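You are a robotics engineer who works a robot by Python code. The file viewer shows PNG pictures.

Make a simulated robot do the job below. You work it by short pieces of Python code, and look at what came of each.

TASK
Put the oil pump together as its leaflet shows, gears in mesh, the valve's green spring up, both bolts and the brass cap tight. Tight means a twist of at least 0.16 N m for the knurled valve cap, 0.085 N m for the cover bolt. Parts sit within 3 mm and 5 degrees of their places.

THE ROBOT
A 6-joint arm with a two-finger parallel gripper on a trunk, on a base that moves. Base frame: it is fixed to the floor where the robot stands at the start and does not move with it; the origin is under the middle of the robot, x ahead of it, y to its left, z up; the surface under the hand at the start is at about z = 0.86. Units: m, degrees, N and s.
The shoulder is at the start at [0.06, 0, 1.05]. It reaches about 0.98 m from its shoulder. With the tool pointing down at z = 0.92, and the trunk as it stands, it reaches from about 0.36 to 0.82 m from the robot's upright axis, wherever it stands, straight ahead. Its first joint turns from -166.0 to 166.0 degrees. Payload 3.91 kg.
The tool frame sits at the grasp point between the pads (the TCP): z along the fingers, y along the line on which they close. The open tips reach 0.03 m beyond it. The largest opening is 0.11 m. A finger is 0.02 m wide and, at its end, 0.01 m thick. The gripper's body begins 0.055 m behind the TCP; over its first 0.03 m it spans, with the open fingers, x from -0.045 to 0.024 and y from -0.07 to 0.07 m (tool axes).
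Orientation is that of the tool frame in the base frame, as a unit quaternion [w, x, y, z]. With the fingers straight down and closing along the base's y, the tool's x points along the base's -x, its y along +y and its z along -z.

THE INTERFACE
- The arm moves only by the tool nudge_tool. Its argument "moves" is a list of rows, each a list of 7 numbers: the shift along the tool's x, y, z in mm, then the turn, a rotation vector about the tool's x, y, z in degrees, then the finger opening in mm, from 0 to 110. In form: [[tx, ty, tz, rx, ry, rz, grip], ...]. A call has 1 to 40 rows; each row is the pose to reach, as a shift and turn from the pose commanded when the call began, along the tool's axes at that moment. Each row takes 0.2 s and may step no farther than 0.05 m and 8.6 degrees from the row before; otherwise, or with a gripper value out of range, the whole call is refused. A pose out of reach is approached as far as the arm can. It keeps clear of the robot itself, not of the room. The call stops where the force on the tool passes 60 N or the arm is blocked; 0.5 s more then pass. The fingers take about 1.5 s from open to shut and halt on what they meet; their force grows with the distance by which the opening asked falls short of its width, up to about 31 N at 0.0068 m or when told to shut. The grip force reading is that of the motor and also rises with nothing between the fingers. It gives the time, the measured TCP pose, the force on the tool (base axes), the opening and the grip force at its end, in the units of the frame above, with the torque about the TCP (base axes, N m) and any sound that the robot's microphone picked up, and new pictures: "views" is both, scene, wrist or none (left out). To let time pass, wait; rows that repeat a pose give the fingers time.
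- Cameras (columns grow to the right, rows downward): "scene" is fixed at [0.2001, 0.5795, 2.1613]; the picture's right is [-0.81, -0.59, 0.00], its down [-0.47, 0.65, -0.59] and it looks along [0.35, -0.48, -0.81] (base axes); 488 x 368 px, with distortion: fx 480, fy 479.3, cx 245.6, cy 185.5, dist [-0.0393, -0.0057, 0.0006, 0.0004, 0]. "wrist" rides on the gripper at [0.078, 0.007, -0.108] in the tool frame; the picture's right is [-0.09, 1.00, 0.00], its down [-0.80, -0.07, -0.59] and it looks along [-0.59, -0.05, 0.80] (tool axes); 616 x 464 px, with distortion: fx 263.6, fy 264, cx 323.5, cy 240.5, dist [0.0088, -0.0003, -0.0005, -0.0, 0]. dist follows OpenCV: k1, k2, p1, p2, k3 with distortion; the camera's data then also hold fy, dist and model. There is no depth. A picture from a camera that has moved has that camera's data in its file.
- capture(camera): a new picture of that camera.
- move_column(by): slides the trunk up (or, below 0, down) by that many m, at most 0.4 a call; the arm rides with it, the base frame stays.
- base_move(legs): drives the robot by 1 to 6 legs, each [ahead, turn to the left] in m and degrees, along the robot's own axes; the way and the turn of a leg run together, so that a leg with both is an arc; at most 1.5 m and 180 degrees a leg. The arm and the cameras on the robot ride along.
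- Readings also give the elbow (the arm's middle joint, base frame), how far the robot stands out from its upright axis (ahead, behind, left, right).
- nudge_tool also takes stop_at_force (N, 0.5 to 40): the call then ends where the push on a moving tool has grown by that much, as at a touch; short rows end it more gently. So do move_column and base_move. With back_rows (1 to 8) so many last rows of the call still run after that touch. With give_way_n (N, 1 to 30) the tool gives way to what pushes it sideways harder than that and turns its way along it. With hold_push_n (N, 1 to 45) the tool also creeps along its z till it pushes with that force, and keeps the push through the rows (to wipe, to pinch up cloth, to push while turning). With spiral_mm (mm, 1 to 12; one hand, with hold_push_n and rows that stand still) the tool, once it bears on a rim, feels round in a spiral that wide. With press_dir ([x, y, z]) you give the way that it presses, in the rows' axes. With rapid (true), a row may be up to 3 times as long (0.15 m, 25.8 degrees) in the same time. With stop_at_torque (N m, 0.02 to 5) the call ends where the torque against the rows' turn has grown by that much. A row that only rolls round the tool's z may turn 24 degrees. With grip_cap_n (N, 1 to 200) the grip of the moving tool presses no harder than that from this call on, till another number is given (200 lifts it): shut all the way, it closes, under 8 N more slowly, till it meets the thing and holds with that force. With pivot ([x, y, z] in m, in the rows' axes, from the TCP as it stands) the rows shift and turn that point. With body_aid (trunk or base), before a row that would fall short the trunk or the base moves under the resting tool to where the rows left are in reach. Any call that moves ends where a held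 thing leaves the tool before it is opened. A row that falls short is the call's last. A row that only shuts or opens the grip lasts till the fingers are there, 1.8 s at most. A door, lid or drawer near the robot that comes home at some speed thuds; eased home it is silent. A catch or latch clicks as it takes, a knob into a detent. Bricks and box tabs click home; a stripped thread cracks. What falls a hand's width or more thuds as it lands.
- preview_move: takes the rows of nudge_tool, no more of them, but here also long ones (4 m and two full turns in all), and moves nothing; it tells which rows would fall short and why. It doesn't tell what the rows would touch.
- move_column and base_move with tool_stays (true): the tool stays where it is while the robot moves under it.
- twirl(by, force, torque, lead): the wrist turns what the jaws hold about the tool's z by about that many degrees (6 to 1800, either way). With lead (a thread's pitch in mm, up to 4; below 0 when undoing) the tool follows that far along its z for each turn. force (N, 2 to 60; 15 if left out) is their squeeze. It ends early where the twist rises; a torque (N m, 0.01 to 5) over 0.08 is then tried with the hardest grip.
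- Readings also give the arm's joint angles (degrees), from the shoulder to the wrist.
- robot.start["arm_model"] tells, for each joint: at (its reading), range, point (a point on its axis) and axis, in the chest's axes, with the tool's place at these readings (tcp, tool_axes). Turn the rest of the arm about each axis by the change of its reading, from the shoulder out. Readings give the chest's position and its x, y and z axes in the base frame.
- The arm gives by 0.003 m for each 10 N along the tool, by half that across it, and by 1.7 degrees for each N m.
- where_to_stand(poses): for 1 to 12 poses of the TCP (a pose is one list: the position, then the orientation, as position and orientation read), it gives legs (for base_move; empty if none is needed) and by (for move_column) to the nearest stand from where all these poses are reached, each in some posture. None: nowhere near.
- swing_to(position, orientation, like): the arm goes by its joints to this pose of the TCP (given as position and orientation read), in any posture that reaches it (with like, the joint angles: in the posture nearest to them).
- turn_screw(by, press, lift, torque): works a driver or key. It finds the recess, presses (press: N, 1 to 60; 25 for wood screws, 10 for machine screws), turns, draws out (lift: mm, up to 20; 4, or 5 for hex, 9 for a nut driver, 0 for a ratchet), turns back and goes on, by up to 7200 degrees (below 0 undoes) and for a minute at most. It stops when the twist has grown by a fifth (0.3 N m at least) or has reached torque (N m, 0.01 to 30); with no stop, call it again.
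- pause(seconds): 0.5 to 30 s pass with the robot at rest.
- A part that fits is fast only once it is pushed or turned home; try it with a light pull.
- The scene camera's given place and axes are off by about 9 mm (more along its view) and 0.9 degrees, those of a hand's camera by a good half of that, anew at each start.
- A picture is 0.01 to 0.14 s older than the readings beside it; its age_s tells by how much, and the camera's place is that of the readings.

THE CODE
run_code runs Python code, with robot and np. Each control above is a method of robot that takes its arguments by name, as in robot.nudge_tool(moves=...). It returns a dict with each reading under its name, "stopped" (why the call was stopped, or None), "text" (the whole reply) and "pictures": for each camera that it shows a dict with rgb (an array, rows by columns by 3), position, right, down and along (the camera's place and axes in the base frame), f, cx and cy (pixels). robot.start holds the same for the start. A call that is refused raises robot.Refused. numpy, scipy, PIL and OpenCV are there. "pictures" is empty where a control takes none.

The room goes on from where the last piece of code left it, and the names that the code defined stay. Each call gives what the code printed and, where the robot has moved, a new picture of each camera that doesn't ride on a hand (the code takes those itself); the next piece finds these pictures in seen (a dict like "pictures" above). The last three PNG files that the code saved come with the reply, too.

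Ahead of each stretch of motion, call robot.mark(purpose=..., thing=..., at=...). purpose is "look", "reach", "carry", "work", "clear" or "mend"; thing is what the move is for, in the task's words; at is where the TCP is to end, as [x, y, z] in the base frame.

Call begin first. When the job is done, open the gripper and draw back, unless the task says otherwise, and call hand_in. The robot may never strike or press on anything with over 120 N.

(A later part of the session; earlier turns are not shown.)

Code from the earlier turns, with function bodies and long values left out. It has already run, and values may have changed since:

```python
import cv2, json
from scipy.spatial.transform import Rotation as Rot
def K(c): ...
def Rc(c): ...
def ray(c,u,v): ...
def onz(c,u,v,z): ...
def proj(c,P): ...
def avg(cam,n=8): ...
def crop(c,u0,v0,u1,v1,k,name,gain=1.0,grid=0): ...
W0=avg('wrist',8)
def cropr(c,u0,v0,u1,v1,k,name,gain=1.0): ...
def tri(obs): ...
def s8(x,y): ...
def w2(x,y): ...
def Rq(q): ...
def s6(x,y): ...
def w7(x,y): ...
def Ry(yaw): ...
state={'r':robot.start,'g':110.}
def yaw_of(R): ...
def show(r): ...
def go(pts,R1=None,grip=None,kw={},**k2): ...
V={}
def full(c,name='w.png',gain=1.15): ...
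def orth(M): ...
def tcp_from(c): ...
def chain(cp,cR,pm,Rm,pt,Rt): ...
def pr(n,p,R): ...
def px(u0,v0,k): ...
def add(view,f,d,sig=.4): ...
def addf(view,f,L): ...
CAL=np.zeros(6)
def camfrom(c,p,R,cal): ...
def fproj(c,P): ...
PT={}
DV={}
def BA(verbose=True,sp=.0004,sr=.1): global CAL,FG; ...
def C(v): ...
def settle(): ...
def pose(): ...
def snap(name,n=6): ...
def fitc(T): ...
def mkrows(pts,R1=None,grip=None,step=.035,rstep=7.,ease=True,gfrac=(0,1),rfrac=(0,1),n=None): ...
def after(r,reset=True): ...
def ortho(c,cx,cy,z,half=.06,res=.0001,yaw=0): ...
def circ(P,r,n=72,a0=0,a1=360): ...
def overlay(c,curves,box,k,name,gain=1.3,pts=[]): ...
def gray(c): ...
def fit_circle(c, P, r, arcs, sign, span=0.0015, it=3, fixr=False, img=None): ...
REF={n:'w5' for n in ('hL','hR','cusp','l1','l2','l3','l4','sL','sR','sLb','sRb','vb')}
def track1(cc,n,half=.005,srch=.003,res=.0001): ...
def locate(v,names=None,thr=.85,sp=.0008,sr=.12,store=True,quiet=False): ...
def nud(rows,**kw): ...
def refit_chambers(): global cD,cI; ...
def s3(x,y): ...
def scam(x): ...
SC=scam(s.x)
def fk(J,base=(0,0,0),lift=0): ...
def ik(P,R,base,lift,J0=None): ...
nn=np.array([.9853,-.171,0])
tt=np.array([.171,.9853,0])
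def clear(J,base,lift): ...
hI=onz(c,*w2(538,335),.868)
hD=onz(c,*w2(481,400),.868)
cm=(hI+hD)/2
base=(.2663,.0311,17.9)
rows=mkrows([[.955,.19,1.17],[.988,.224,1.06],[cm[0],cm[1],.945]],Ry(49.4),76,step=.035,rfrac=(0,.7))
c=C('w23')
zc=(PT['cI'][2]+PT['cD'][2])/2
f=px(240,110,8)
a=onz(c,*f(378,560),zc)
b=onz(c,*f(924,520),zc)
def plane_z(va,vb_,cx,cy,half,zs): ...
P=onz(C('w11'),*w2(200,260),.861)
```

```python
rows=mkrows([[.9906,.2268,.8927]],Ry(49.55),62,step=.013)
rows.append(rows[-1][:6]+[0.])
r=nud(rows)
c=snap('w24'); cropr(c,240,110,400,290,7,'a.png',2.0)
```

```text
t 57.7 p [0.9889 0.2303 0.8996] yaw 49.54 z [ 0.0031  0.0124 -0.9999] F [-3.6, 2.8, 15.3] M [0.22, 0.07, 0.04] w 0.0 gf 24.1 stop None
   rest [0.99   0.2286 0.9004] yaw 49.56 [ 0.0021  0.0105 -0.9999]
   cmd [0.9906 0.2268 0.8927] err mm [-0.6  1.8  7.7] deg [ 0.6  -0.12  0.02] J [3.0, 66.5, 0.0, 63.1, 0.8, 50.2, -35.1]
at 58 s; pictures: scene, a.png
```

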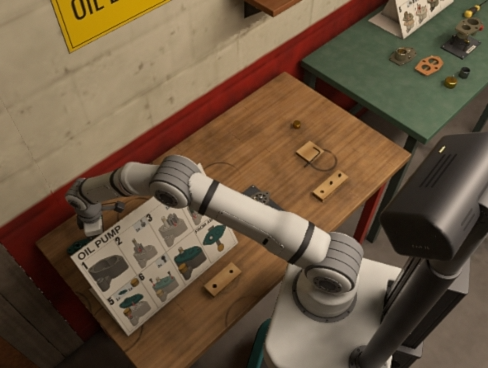

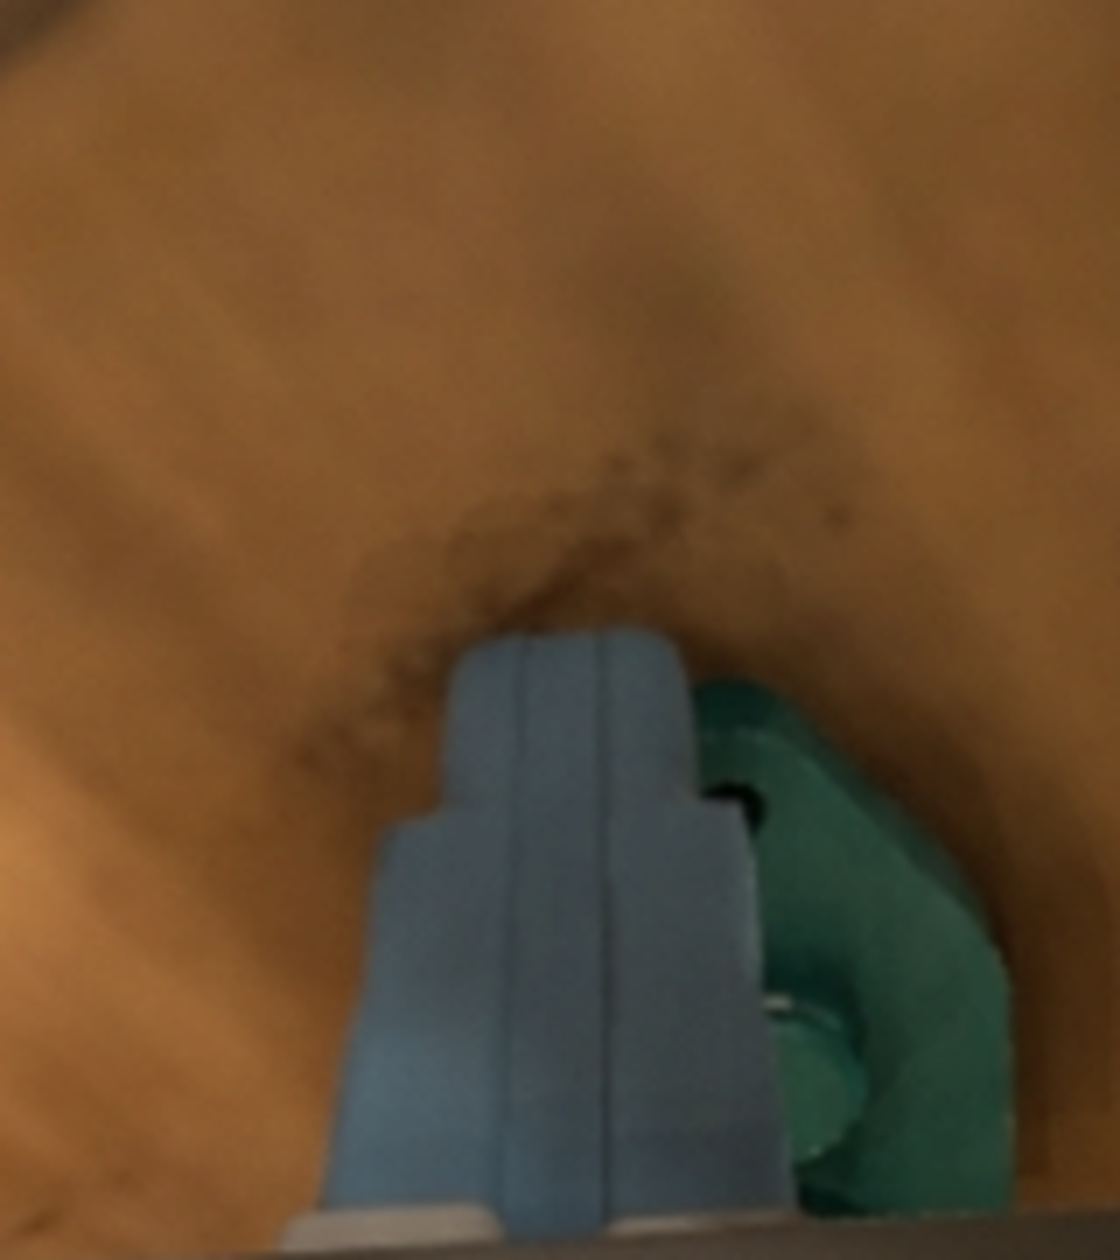

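```python
print(state['r']['text']); print(np.round(rows,1))
full(V['w24'],'w.png',1.8)
S2=avg('scene',8); cropr(S2,40,170,160,280,10,'b.png',1.8)
c=C('w24'); f=px(240,110,7)
print('hole',onz(c,*f(725,812),.870),'boss',onz(c,*f(785,1092),.874))
```

```text
time: 57.7
position: [0.9889, 0.2303, 0.8996]
orientation: [0.004, -0.419, 0.908, 0.005]
force: [-3.6, 2.8, 15.3]
moment: [0.22, 0.07, 0.04]
gripper_width: 0.0
grip_force: 24.1
joint angles: [3.0, 66.5, 0.0, 63.1, 0.8, 50.2, -35.1]
elbow: [0.6914, 0.148, 1.311]
joints allow a turn about the tool's z of: [200.0, -130.0]
trunk travel left (down, up): [-0.61, 0.0]
robot x, y, heading: [0.2664, 0.0313, 17.8]
stands out: [0.8, 0.26, 0.263, 0.263]
chest position: [0.2646, 0.0297, 1.1854]
chest axes: [[0.9513, 0.3082, 0.0014], [-0.3082, 0.9513, -0.0004], [-0.0014, 0.0, 1.0]]
[[ 0.2 -0.   5.8 -0.  -0.  -0.  74.4]
 [ 0.4 -0.  15.1 -0.  -0.  -0.  72. ]
 [ 0.7 -0.1 26.1 -0.  -0.  -0.1 69. ]
 [ 1.  -0.1 37.2 -0.  -0.  -0.1 66. ]
 [ 1.2 -0.2 46.5 -0.  -0.  -0.1 63.6]
 [ 1.4 -0.2 52.3 -0.  -0.  -0.2 62. ]
 [ 1.4 -0.2 52.3 -0.  -0.  -0.2  0. ]]
hole [0.98652334 0.24545222 0.87      ] boss [1.00397865 0.27307167 0.874     ]
at 58 s; pictures: w.png, b.png
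```

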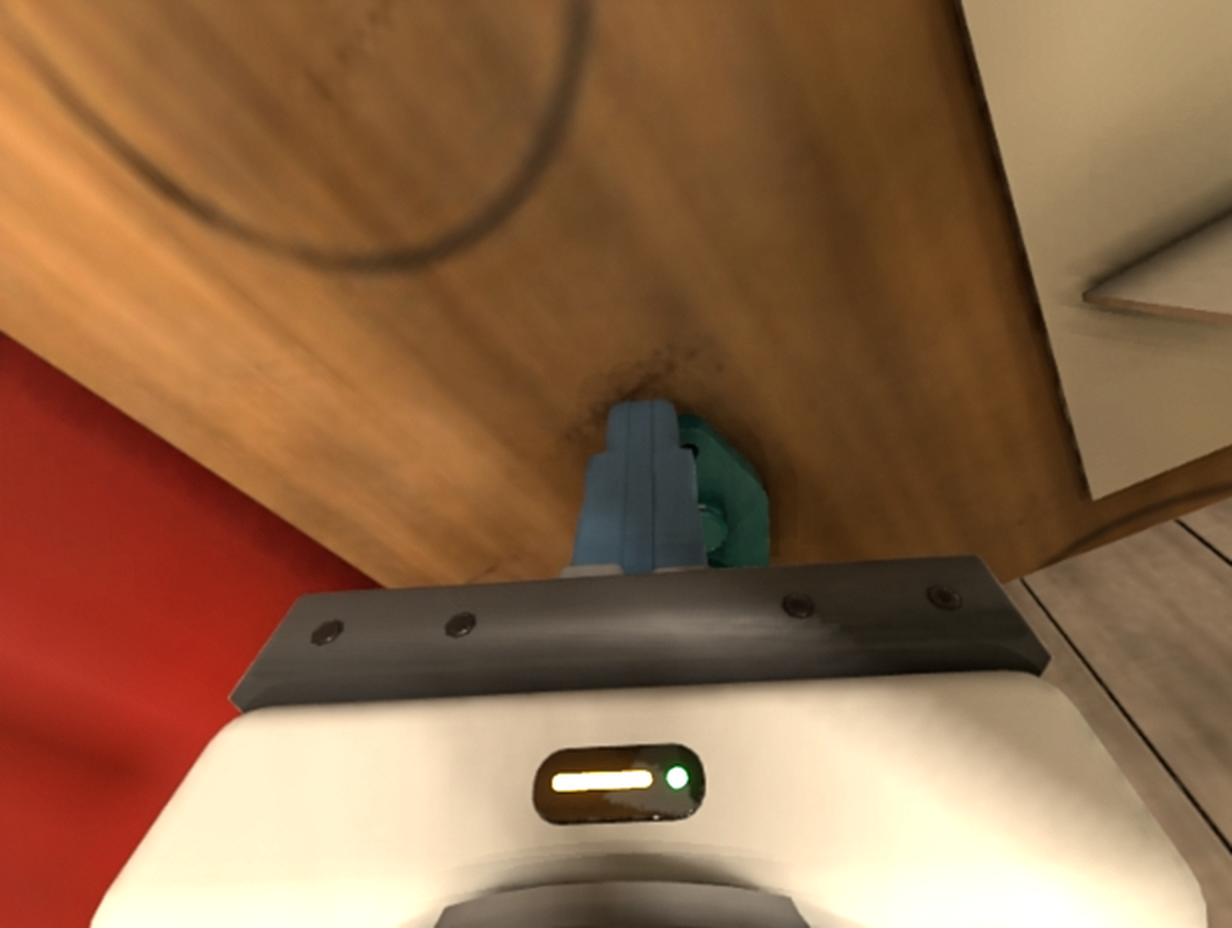

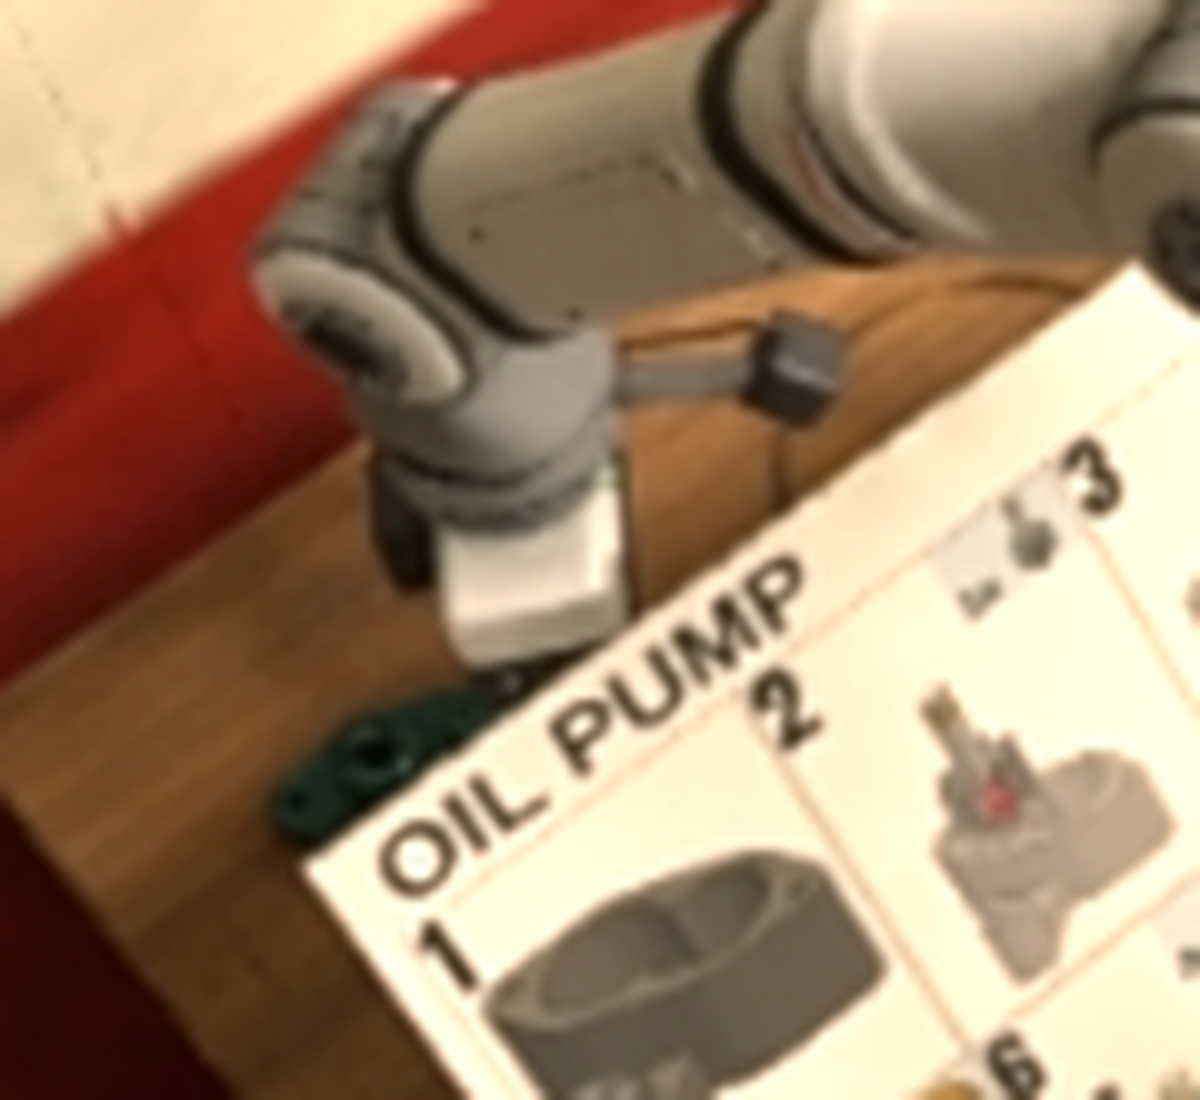

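```python
J,e=ik(np.array([1.0106,.2835,.892]),Ry(57),base,.135); print(J.round(0),e,clear(J,base,.135))
robot.mark(purpose='mend',thing='cover',at=[1.0106,.2835,.8927])
cp,cR=state['cmd']
r=go([[cp[0],cp[1],.915],[cp[0]+.004,cp[1]+.012,.932],[1.0106,.2835,.93]],Ry(57),72,step=.02,gfrac=(.15,.9),rfrac=(.2,1),n=8)
c=snap('w25'); cropr(c,240,100,400,270,7,'a.png',2.0)
```

```text
[ -1.  73.  -0.  49.   0.  57. -38.] 6.88338275267597e-14 0.07433736977727619
t 59.7 p [1.012  0.2856 0.9277] yaw 56.82 z [-0.0054  0.0016 -1.    ] F [-0.3, 0.3, -0.3] M [0.02, 0.02, 0.0] w 0.0722 gf 0.1 stop None
   rest [1.0112 0.2838 0.9288] yaw 56.78 [-6.8e-03 -1.0e-04 -1.0e+00]
   cmd [1.0106 0.2835 0.93  ] err mm [ 0.6  0.3 -1.2] deg [-0.01  0.39 -0.22] J [-0.9, 70.0, 0.0, 50.0, 0.2, 60.2, -38.0]
at 60 s; pictures: scene, a.png
```

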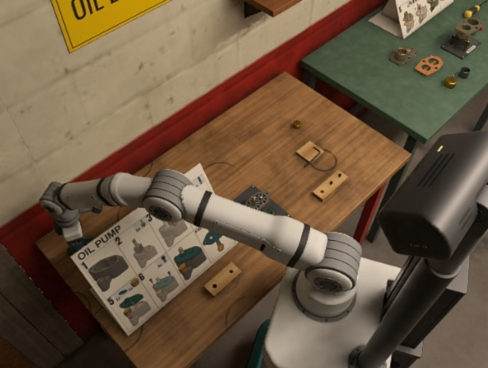

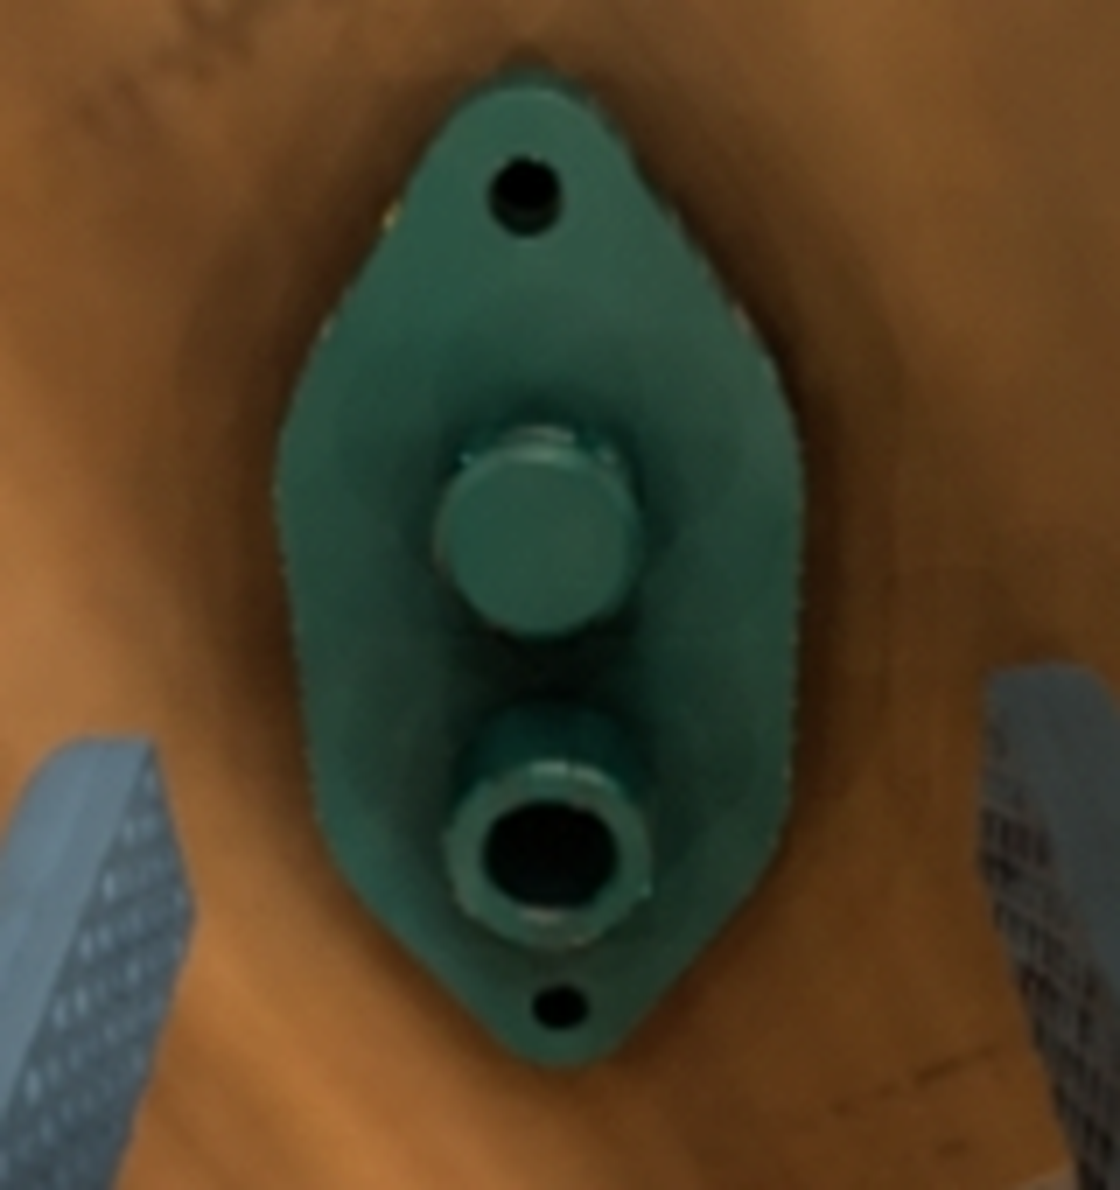

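```python
c=C('w25'); f=px(240,100,7)
for z in (.869,.870,.871,.872):
    a=onz(c,*f(526,197),z); b=onz(c,*f(559,1007),z); print(z,((a+b)/2).round(4),np.linalg.norm(a-b).round(4),np.degrees(np.arctan2(*(b-a)[[1,0]])).round(2))
a=onz(c,*f(526,197),.8705); b=onz(c,*f(559,1007),.8705); cm=(a+b)/2; yc=np.degrees(np.arctan2(*(b-a)[[1,0]]))
r=go([[cm[0],cm[1],.8925]],Ry(yc+.1),64,step=.009,kw=dict(stop_at_force=6))
c=snap('w26'); cropr(c,230,120,410,290,7,'a.png',2.0)
```

```text
0.869 [1.0136 0.2823 0.869 ] 0.0904 53.29
0.87 [1.0133 0.2819 0.87  ] 0.0899 53.29
0.871 [1.0129 0.2815 0.871 ] 0.0894 53.29
0.872 [1.0126 0.2811 0.872 ] 0.0888 53.29
t 61.9 p [1.0119 0.2814 0.8922] yaw 53.49 z [-0.0036  0.0027 -1.    ] F [-0.5, 0.7, 0.5] M [0.0, 0.02, 0.03] w 0.0638 gf 0.0 stop None
   rest [1.0122 0.2795 0.8919] yaw 53.56 [-0.0034  0.0012 -1.    ]
   cmd [1.0131 0.2817 0.8925] err mm [-0.9 -2.2 -0.6] deg [0.07 0.2  0.17] J [-0.6, 73.6, 0.0, 48.5, 0.2, 58.0, -35.1]
at 62 s; pictures: scene, a.png
```

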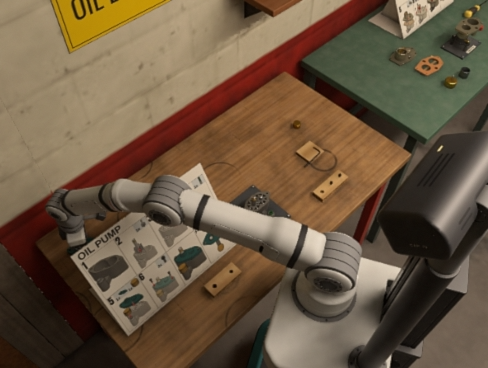

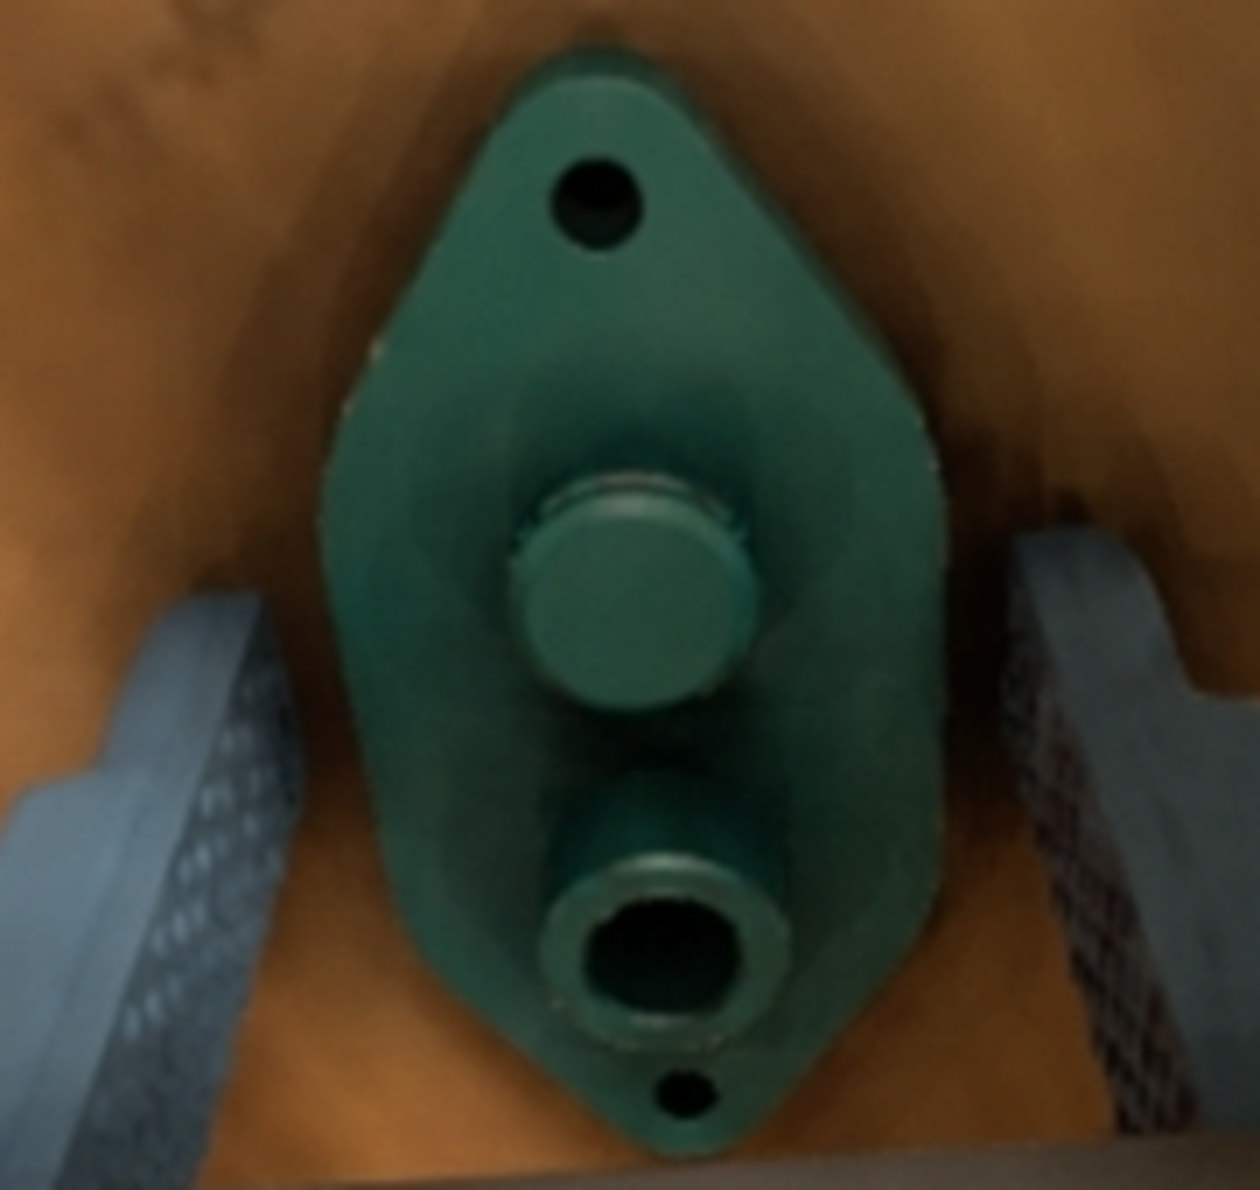

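```python
c0=camfrom(W0,np.zeros(3),np.eye(3),CAL)
def cover_in_tool(uvI,uvD):
    best=None
    for z in np.arange(.015,.032,.0001):
        a=onz(c0,*uvI,z); b=onz(c0,*uvD,z); e=abs(np.linalg.norm(a-b)-.09005)
        if best is None or e<best[0]: best=(e,a,b)
    e,a,b=best; print('holes in tool',(a*1e3).round(2),(b*1e3).round(2),'mid',((a+b)*500).round(2),'ang',np.degrees(np.arctan2(a[1]-b[1],a[0]-b[0])).round(2)); return a,b
f=px(230,120,7); a,b=cover_in_tool(f(598,203),f(687,1094))
if .018<a[2]<.0245:
    r=nud([[0,0,0,0,0,0,g] for g in (55,50,44)])
    c=snap('w27'); cropr(c,230,120,410,290,7,'a.png',2.0)
```

```text
holes in tool [43.76  0.65 21.7 ] [-46.32   0.43  21.7 ] mid [-1.28  0.54 21.7 ] ang 0.14
t 63.4 p [1.0122 0.2817 0.8918] yaw 53.49 z [-2.7e-03  9.0e-04 -1.0e+00] F [0.4, 1.6, 0.1] M [-0.1, 0.08, -0.03] w 0.0515 gf 31.2 stop None
   rest [1.0126 0.2798 0.8916] yaw 53.58 [-3.6e-03  1.0e-04 -1.0e+00]
    ['mean force: [-0.65, 0.09, 0.18]']
   cmd [1.0131 0.2817 0.8925] err mm [-0.5 -1.9 -0.9] deg [0.01 0.21 0.19] J [-0.6, 73.8, 0.0, 48.2, 0.2, 58.2, -35.1]
at 63 s; pictures: scene, a.png
```

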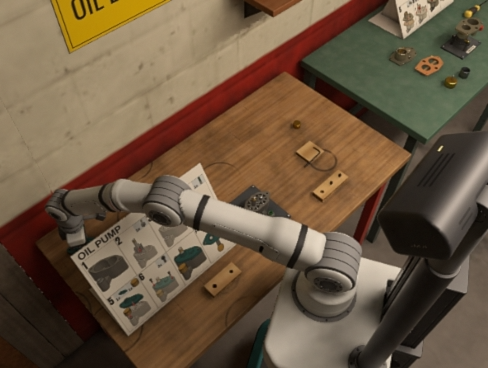

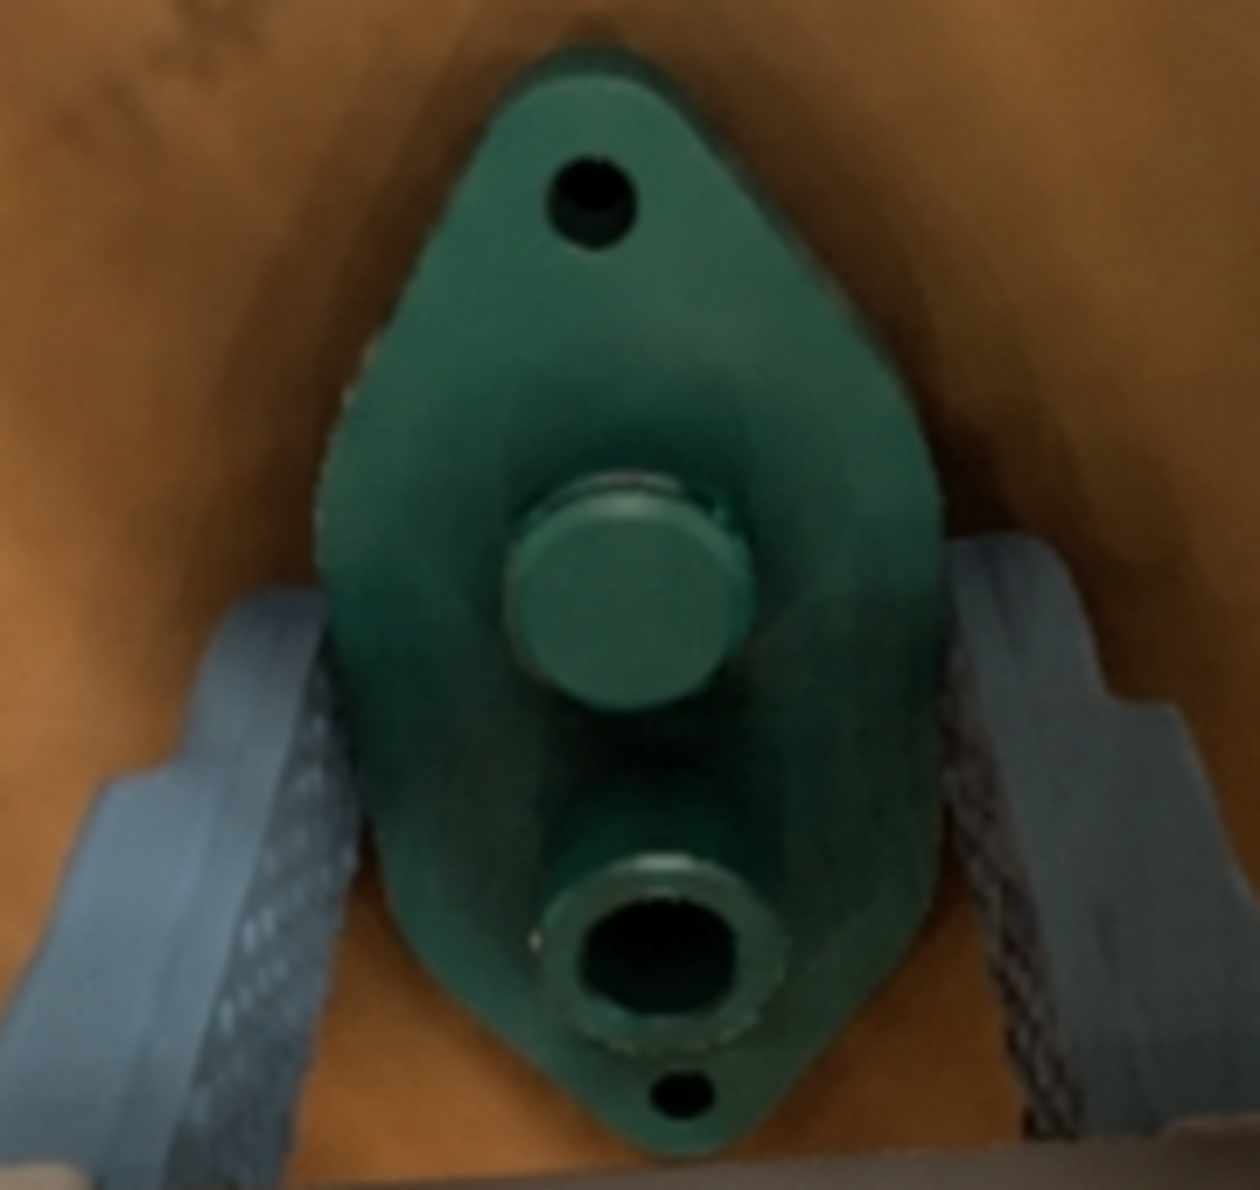

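```python
def ntz(n,t,z): return n*nn+t*tt+np.array([0,0,z])
mid=(PT['hL']+PT['hR'])/2; print(mid,mid@nn,mid@tt)
robot.mark(purpose='carry',thing='cover',at=[.6555,-.1341,.96])
cp,cR=state['cmd']
state['g']=30.
W_=[[cp[0],cp[1],.93],ntz(.935,.42,1.06),ntz(.90,.34,1.17),ntz(.80,.20,1.205),ntz(.70,.05,1.18),ntz(.669,-.015,1.09),[.6555,-.1341,1.018]]
rows=mkrows(W_,Ry(80.35),30,step=.036,rfrac=(.1,.85)); print(len(rows))
J0=None;mn=[]
for l in rows:
    P=cp+cR@np.array(l[:3])/1000; R=cR@Rot.from_rotvec(l[3:6],degrees=True).as_matrix(); J0,e=ik(P,R,base,.135,J0); mn.append(round(clear(J0,base,.135),3))
print(mn); pv=robot.preview_move(moves=rows)['text']; print(pv)
if 'every row' in pv:
    r=nud(rows); c=snap('w28'); full(c)
```

```text
[ 0.65571799 -0.13280365  0.92753623] 0.6687883593846826 -0.01872366496457021
33
[np.float64(0.083), np.float64(0.093), np.float64(0.104), np.float64(0.117), np.float64(0.133), np.float64(0.15), np.float64(0.167), np.float64(0.186), np.float64(0.204), np.float64(0.225), np.float64(0.246), np.float64(0.264), np.float64(0.275), np.float64(0.279), np.float64(0.282), np.float64(0.283), np.float64(0.284), np.float64(0.284), np.float64(0.283), np.float64(0.281), np.float64(0.278), np.float64(0.276), np.float64(0.273), np.float64(0.27), np.float64(0.261), np.float64(0.246), np.float64(0.228), np.float64(0.21), np.float64(0.194), np.float64(0.179), np.float64(0.166), np.float64(0.155), np.float64(0.147)]
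every row is in reach
t 70.5 p [ 0.6544 -0.1321  1.0176] yaw 80.02 z [-2.8e-03  2.0e-04 -1.0e+00] F [-0.6, -0.7, -3.0] M [-0.04, 0.0, 0.01] w 0.0515 gf 30.8 stop None
   rest [ 0.6552 -0.1325  1.0177] yaw 80.10 [-1.8e-03 -6.0e-04 -1.0e+00]
   cmd [ 0.6555 -0.1341  1.018 ] err mm [-0.3  1.6 -0.3] deg [-0.03  0.1  -0.25] J [46.6, 22.5, 0.0, 132.5, 0.0, 25.1, -108.7]
at 71 s; pictures: scene, w.png
```

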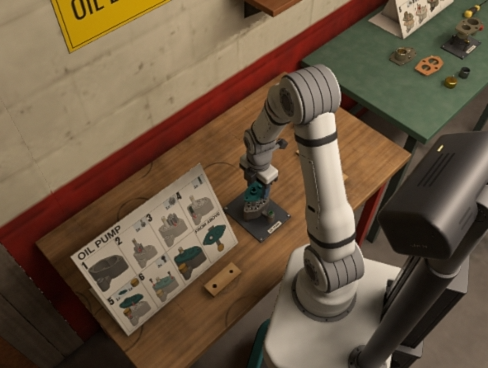

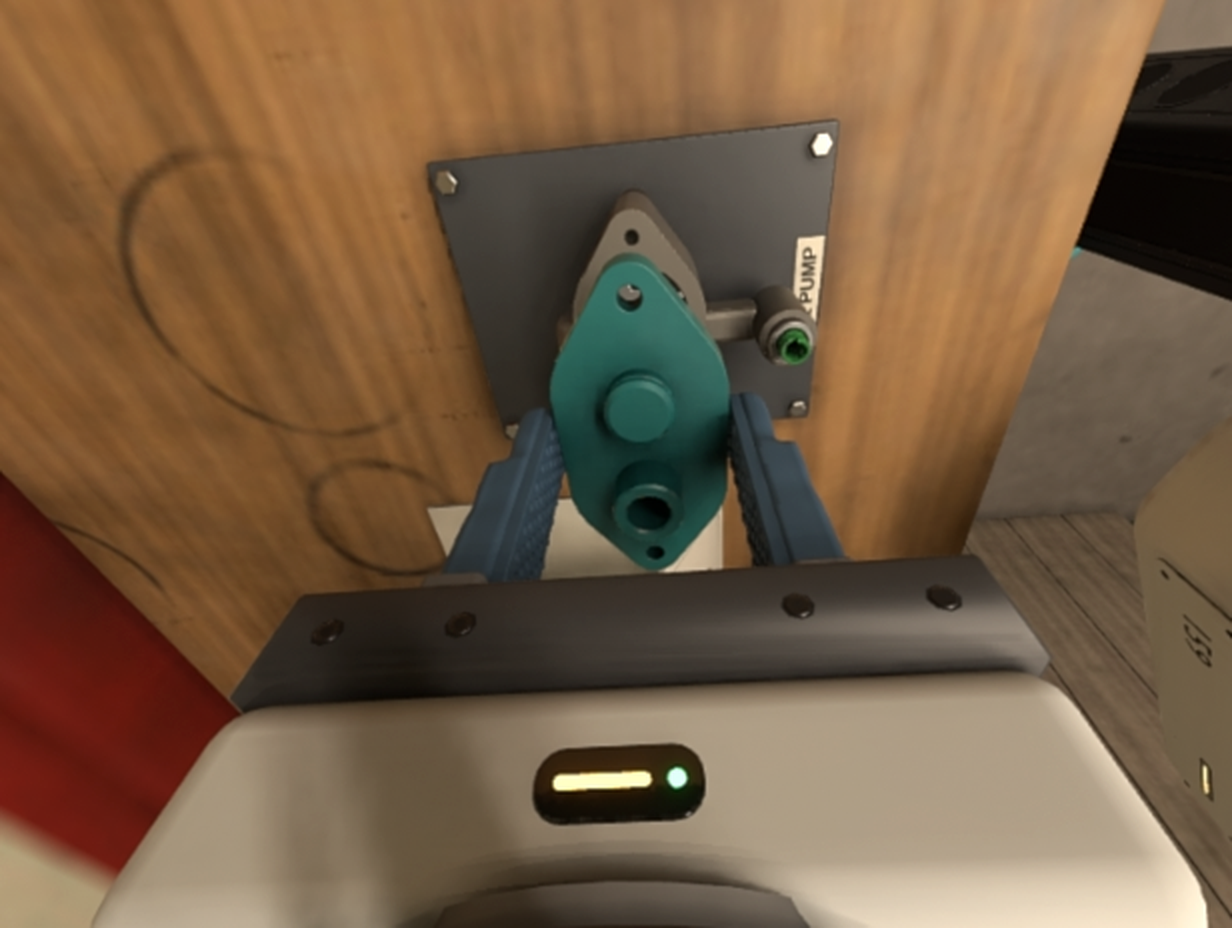

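```python
REF5=dict(REF)
REFB=dict(hR='w11',l1='w11',l4='w11',sR='w11',sRb='w11',sL='w11',sLb='w11',hL='w16',l2='w16',l3='w16')
REF=dict(REFB)
p,R=locate('w28',names=['hR','l1','l4','sR','sRb','sL'])
cropr(V['w28'],260,100,380,295,7,'a.png',1.4)
cropr(V['w16'],205,150,285,250,12,'b.png',1.4)
```

```text
[('hR', 0.99, [0.0, -0.0]), ('l1', 1.0, [-0.2, -0.0]), ('l4', 1.0, [-0.2, -0.1]), ('sR', 0.99, [0.0, -0.1]), ('sRb', 0.96, [0.2, -0.0]), ('sL', 0.99, [0.0, 0.1])]
loc d [ 0.08 -0.87 -1.12] [-0.01 -0.02  0.01]  vs cmd [-0.18  0.73 -1.45]
loc [ 0.6553 -0.1334  1.0166] yaw 80.10 [-1.5e-03 -7.0e-04 -1.0e+00]
at 71 s; pictures: a.png, b.png
```

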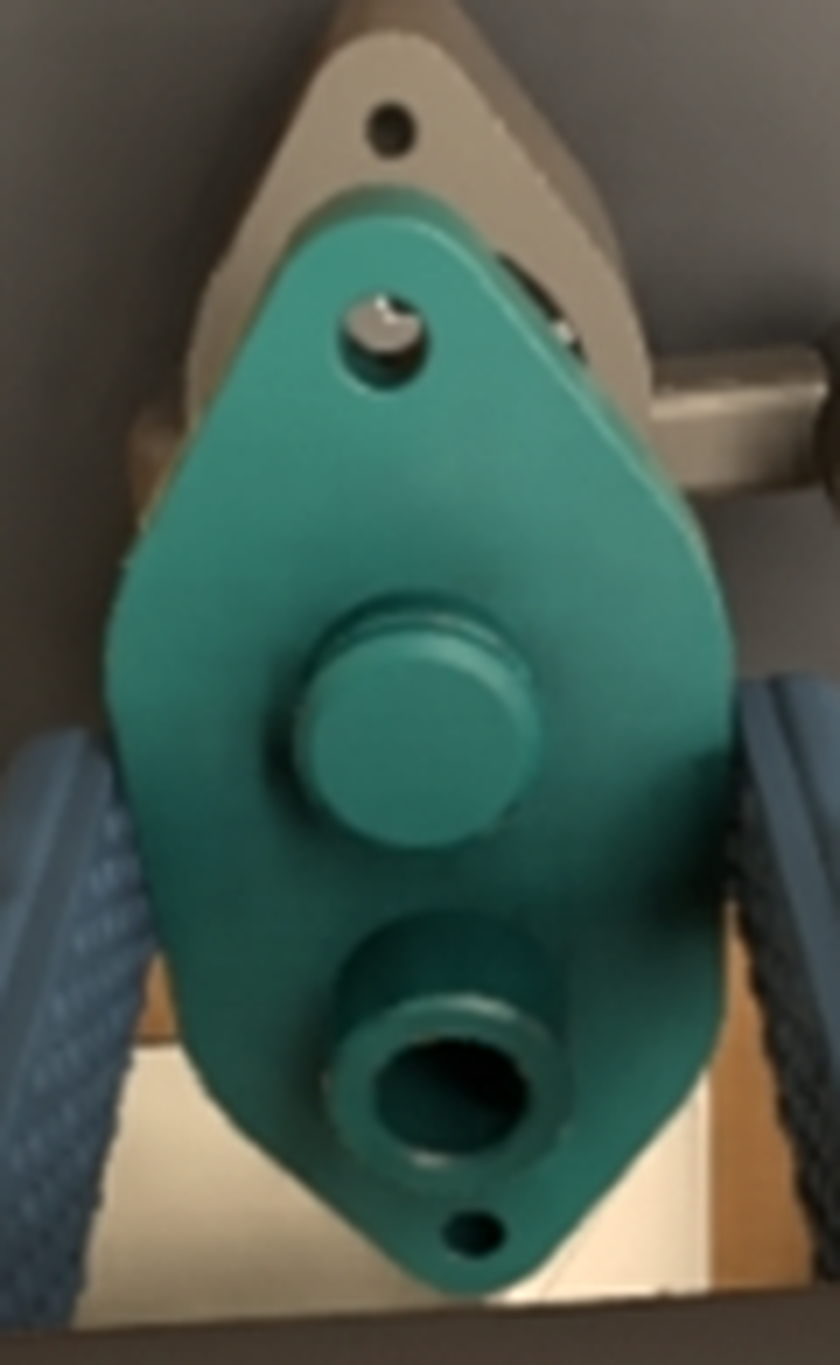

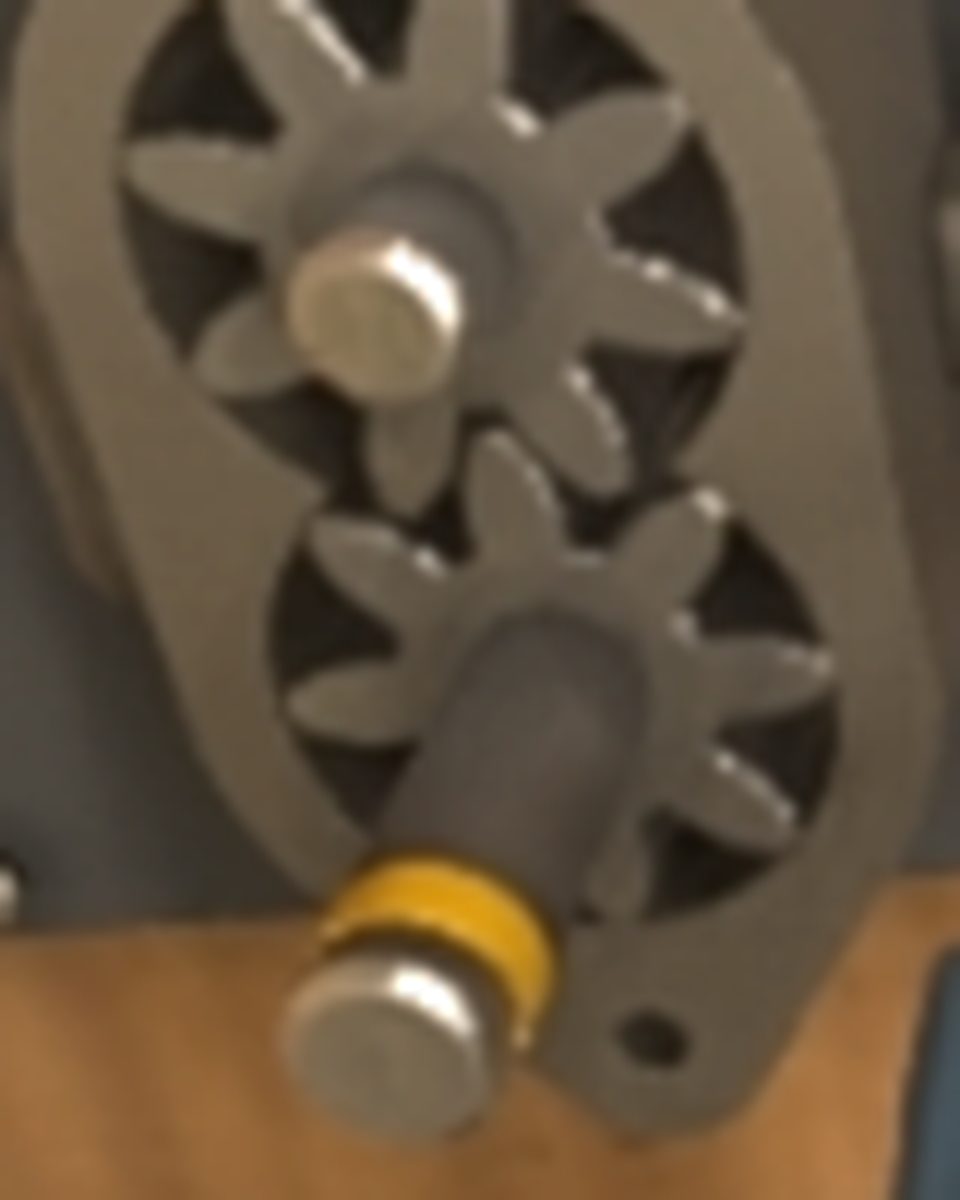

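```python
f=px(260,100,7); a,b=cover_in_tool(f(384,343),f(474,1234)); cmid=(a+b)/2
sh=tri([(C('w16'),*px(205,150,12)(385,1060)),(C('w20'),*px(220,90,8)(303,799))]); print('shaft top',sh)
print([onz(C('w16'),*px(205,150,12)(385,1060),z).round(4) for z in (.969,.970,.971)])
print('idler top',[onz(C('w16'),*px(205,150,12)(368,333),z).round(4) for z in (.939,.940,.941)])
mid=(PT['hL']+PT['hR'])/2; axp=(PT['hL']-PT['hR']); axp[2]=0; axp/=np.linalg.norm(axp); print('nominal',mid+.0157*axp,mid-.0157*axp,np.degrees(np.arctan2(axp[1],axp[0])))
cb=p+R@(cmid+[0,0,.010]); print('cover bottom mid',cb,'target',mid)
cp,cR=state['cmd']
x,y=cp[0]+(mid[0]-cb[0])*.8,cp[1]+(mid[1]-cb[1])*.6
r=go([[x,y,1.0065]],Ry(80.45),30,step=.006)
c=snap('w29'); p,R=locate('w29',names=['hR','l1','l4','sR','sRb','sL'])
print('holes',(p+R@(a+[0,0,.01])).round(4),(p+R@(b+[0,0,.01])).round(4),'pump',PT['hR'].round(4),PT['hL'].round(4),'bore',(p+R@(cmid+[-.0157,0,.01])).round(4))
```

```text
holes in tool [43.79  0.36 21.7 ] [-46.29   0.13  21.7 ] mid [-1.25  0.24 21.7 ] ang 0.15
shaft top (array([ 0.6597975 , -0.11653245,  0.96904056]), [0.0001, 0.0001])
[array([ 0.6598, -0.1165,  0.969 ]), array([ 0.6592, -0.1171,  0.97  ]), array([ 0.6586, -0.1177,  0.971 ])]
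idler top [array([ 0.6546, -0.148 ,  0.939 ]), array([ 0.6541, -0.1484,  0.94  ]), array([ 0.6537, -0.1487,  0.941 ])]
nominal [ 0.65834118 -0.11732435  0.92753623] [ 0.6530948  -0.14828296  0.92753623] 80.38178978473914
cover bottom mid [ 0.65524578 -0.13211991  0.98485122] target [ 0.65571799 -0.13280365  0.92753623]
t 71.5 p [ 0.6565 -0.1343  1.0039] yaw 80.51 z [-0.0041  0.0018 -1.    ] F [-0.3, -0.4, -3.2] M [0.0, -0.01, 0.04] w 0.0515 gf 30.7 stop None
   rest [ 0.657  -0.1343  1.0055] yaw 80.57 [-2.9e-03  4.0e-04 -1.0e+00]
   cmd [ 0.6559 -0.1345  1.0065] err mm [ 1.1  0.2 -1. ] deg [0.02 0.17 0.12] J [46.7, 24.3, 0.0, 132.2, 0.0, 23.6, -109.2]
[('hR', 0.92, [-0.1, -0.0]), ('l1', 1.0, [-0.2, 0.1]), ('l4', 1.0, [-0.0, -0.1]), ('sR', 0.99, [0.1, -0.0]), ('sRb', 0.98, [0.1, -0.1]), ('sL', 0.98, [0.0, 0.1])]
loc d [ 0.05 -0.69 -0.39] [-0.    0.02 -0.04]  vs cmd [ 1.16 -0.52 -1.36]
loc [ 0.657  -0.135   1.0051] yaw 80.53 [-3.2e-03  4.0e-04 -1.0e+00]
holes [ 0.6494 -0.1781  0.9734] [ 0.6644 -0.0893  0.9734] pump [ 0.6482 -0.1772  0.9275] [ 0.6632 -0.0884  0.9276] bore [ 0.6595 -0.1183  0.9734]
at 72 s; pictures: scene
```

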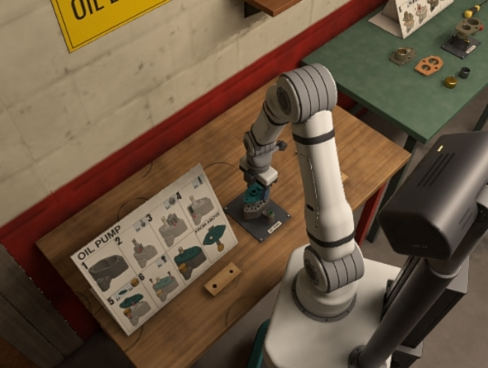

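```python
x,y=x-.0009,y+.0009
rows=[]
for z in np.r_[1.006,1.0045,1.003,1.0015,.9995,.996,.992,.988,.984,.980,.977,.9745,.9725,.970,.967,.964,.962,.960,.9585,.957]: rows+=mkrows([[x,y,z]],Ry(80.4),30,n=1)
r=nud(rows,stop_at_force=7)
c=snap('w30'); p,R=locate('w30',names=['l1','l4','sR','sRb','sL'])
print('holes',(p+R@(a+[0,0,.01])).round(4),(p+R@(b+[0,0,.01])).round(4),'pump',PT['hR'].round(4),PT['hL'].round(4))
cropr(c,260,100,380,295,7,'a.png',1.4)
```

```text
t 75.1 p [ 0.6561 -0.133   0.9692] yaw 80.51 z [-0.0033 -0.0054 -1.    ] F [-1.6, -5.1, -3.9] M [-0.19, 0.04, 0.02] w 0.0515 gf 31.5 stop stopped in row 15: the force on the tool changed by as much as was asked; the commanded pose now lies on the row's line, as far along as the tool got
   rest [ 0.6565 -0.1334  0.9699] yaw 80.47 [-0.0023 -0.0055 -1.    ]
    ["stopped in row 15: the force on the tool changed by as much as was asked; the commanded pose now lies on the row's line, as far along as the tool got"]
   cmd [ 0.655  -0.1336  0.9695] err mm [1.5 0.2 0.3] deg [-0.31  0.13  0.07] J [46.4, 29.4, 0.0, 132.7, -1.2, 17.9, -107.7]
[('l1', 0.99, [-0.1, 0.0]), ('l4', 1.0, [-0.1, -0.0]), ('sR', 0.99, [0.1, -0.2]), ('sRb', 0.97, [0.1, 0.1]), ('sL', 0.98, [0.1, 0.1])]
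loc d [-0.46 -0.28  0.02] [0.01 0.02 0.09]  vs cmd [ 1.05 -0.08  0.37]
loc [ 0.656  -0.1337  0.9699] yaw 80.55 [-0.0026 -0.0053 -1.    ]
holes [ 0.6484 -0.177   0.9385] [ 0.6634 -0.0882  0.938 ] pump [ 0.6482 -0.1772  0.9275] [ 0.6632 -0.0884  0.9276]
at 75 s; pictures: scene, a.png
```

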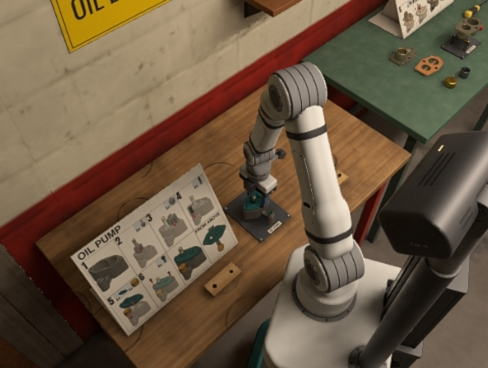

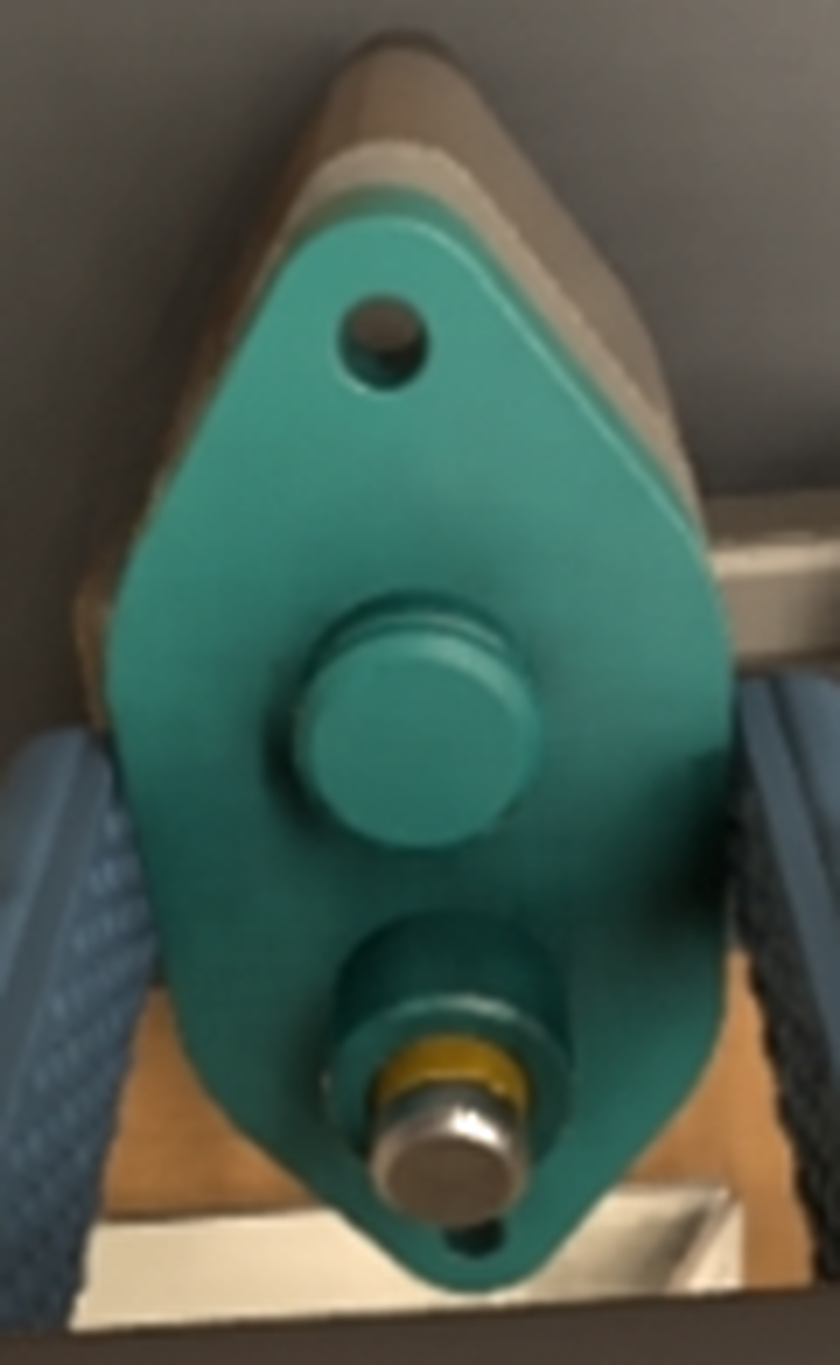

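```python
x,y=x-.0002,y-.0008
rows=[]
for z in np.r_[.969,.967,.965,.963,.9615,.960,.9585,.957,.956]: rows+=mkrows([[x,y,z]],Ry(80.3),30,n=1)
r=nud(rows,stop_at_force=9)
c=snap('w31'); p,R=locate('w31',names=['l1','l4','sR','sRb','sL'])
print('holes',(p+R@(a+[0,0,.01])).round(4),(p+R@(b+[0,0,.01])).round(4),'pump',PT['hR'].round(4),PT['hL'].round(4))
cropr(c,260,100,380,295,7,'a.png',1.4)
```

```text
t 77.2 p [ 0.6554 -0.1323  0.9586] yaw 80.51 z [-2.8e-03  2.0e-04 -1.0e+00] F [0.9, -2.7, 2.6] M [0.06, 0.07, -0.06] w 0.0515 gf 30.8 stop None
   rest [ 0.6554 -0.1341  0.9599] yaw 80.61 [-0.0028 -0.002  -1.    ]
   cmd [ 0.6548 -0.1344  0.956 ] err mm [0.7 0.3 3.9] deg [-0.12  0.16  0.31] J [46.6, 31.0, 0.0, 132.6, -0.5, 16.5, -108.7]
[('l1', 0.99, [-0.2, 0.0]), ('l4', 1.0, [-0.2, 0.0]), ('sR', 0.99, [0.1, -0.1]), ('sRb', 0.97, [0.1, -0.0]), ('sL', 0.98, [0.1, 0.2])]
loc d [ 0.2   0.13 -0.21] [0.05 0.   0.  ]  vs cmd [0.87 0.46 3.74]
loc [ 0.6556 -0.134   0.9597] yaw 80.62 [-0.0029 -0.0013 -1.    ]
holes [ 0.6481 -0.1771  0.9281] [ 0.663  -0.0883  0.928 ] pump [ 0.6482 -0.1772  0.9275] [ 0.6632 -0.0884  0.9276]
at 77 s; pictures: scene, a.png
```

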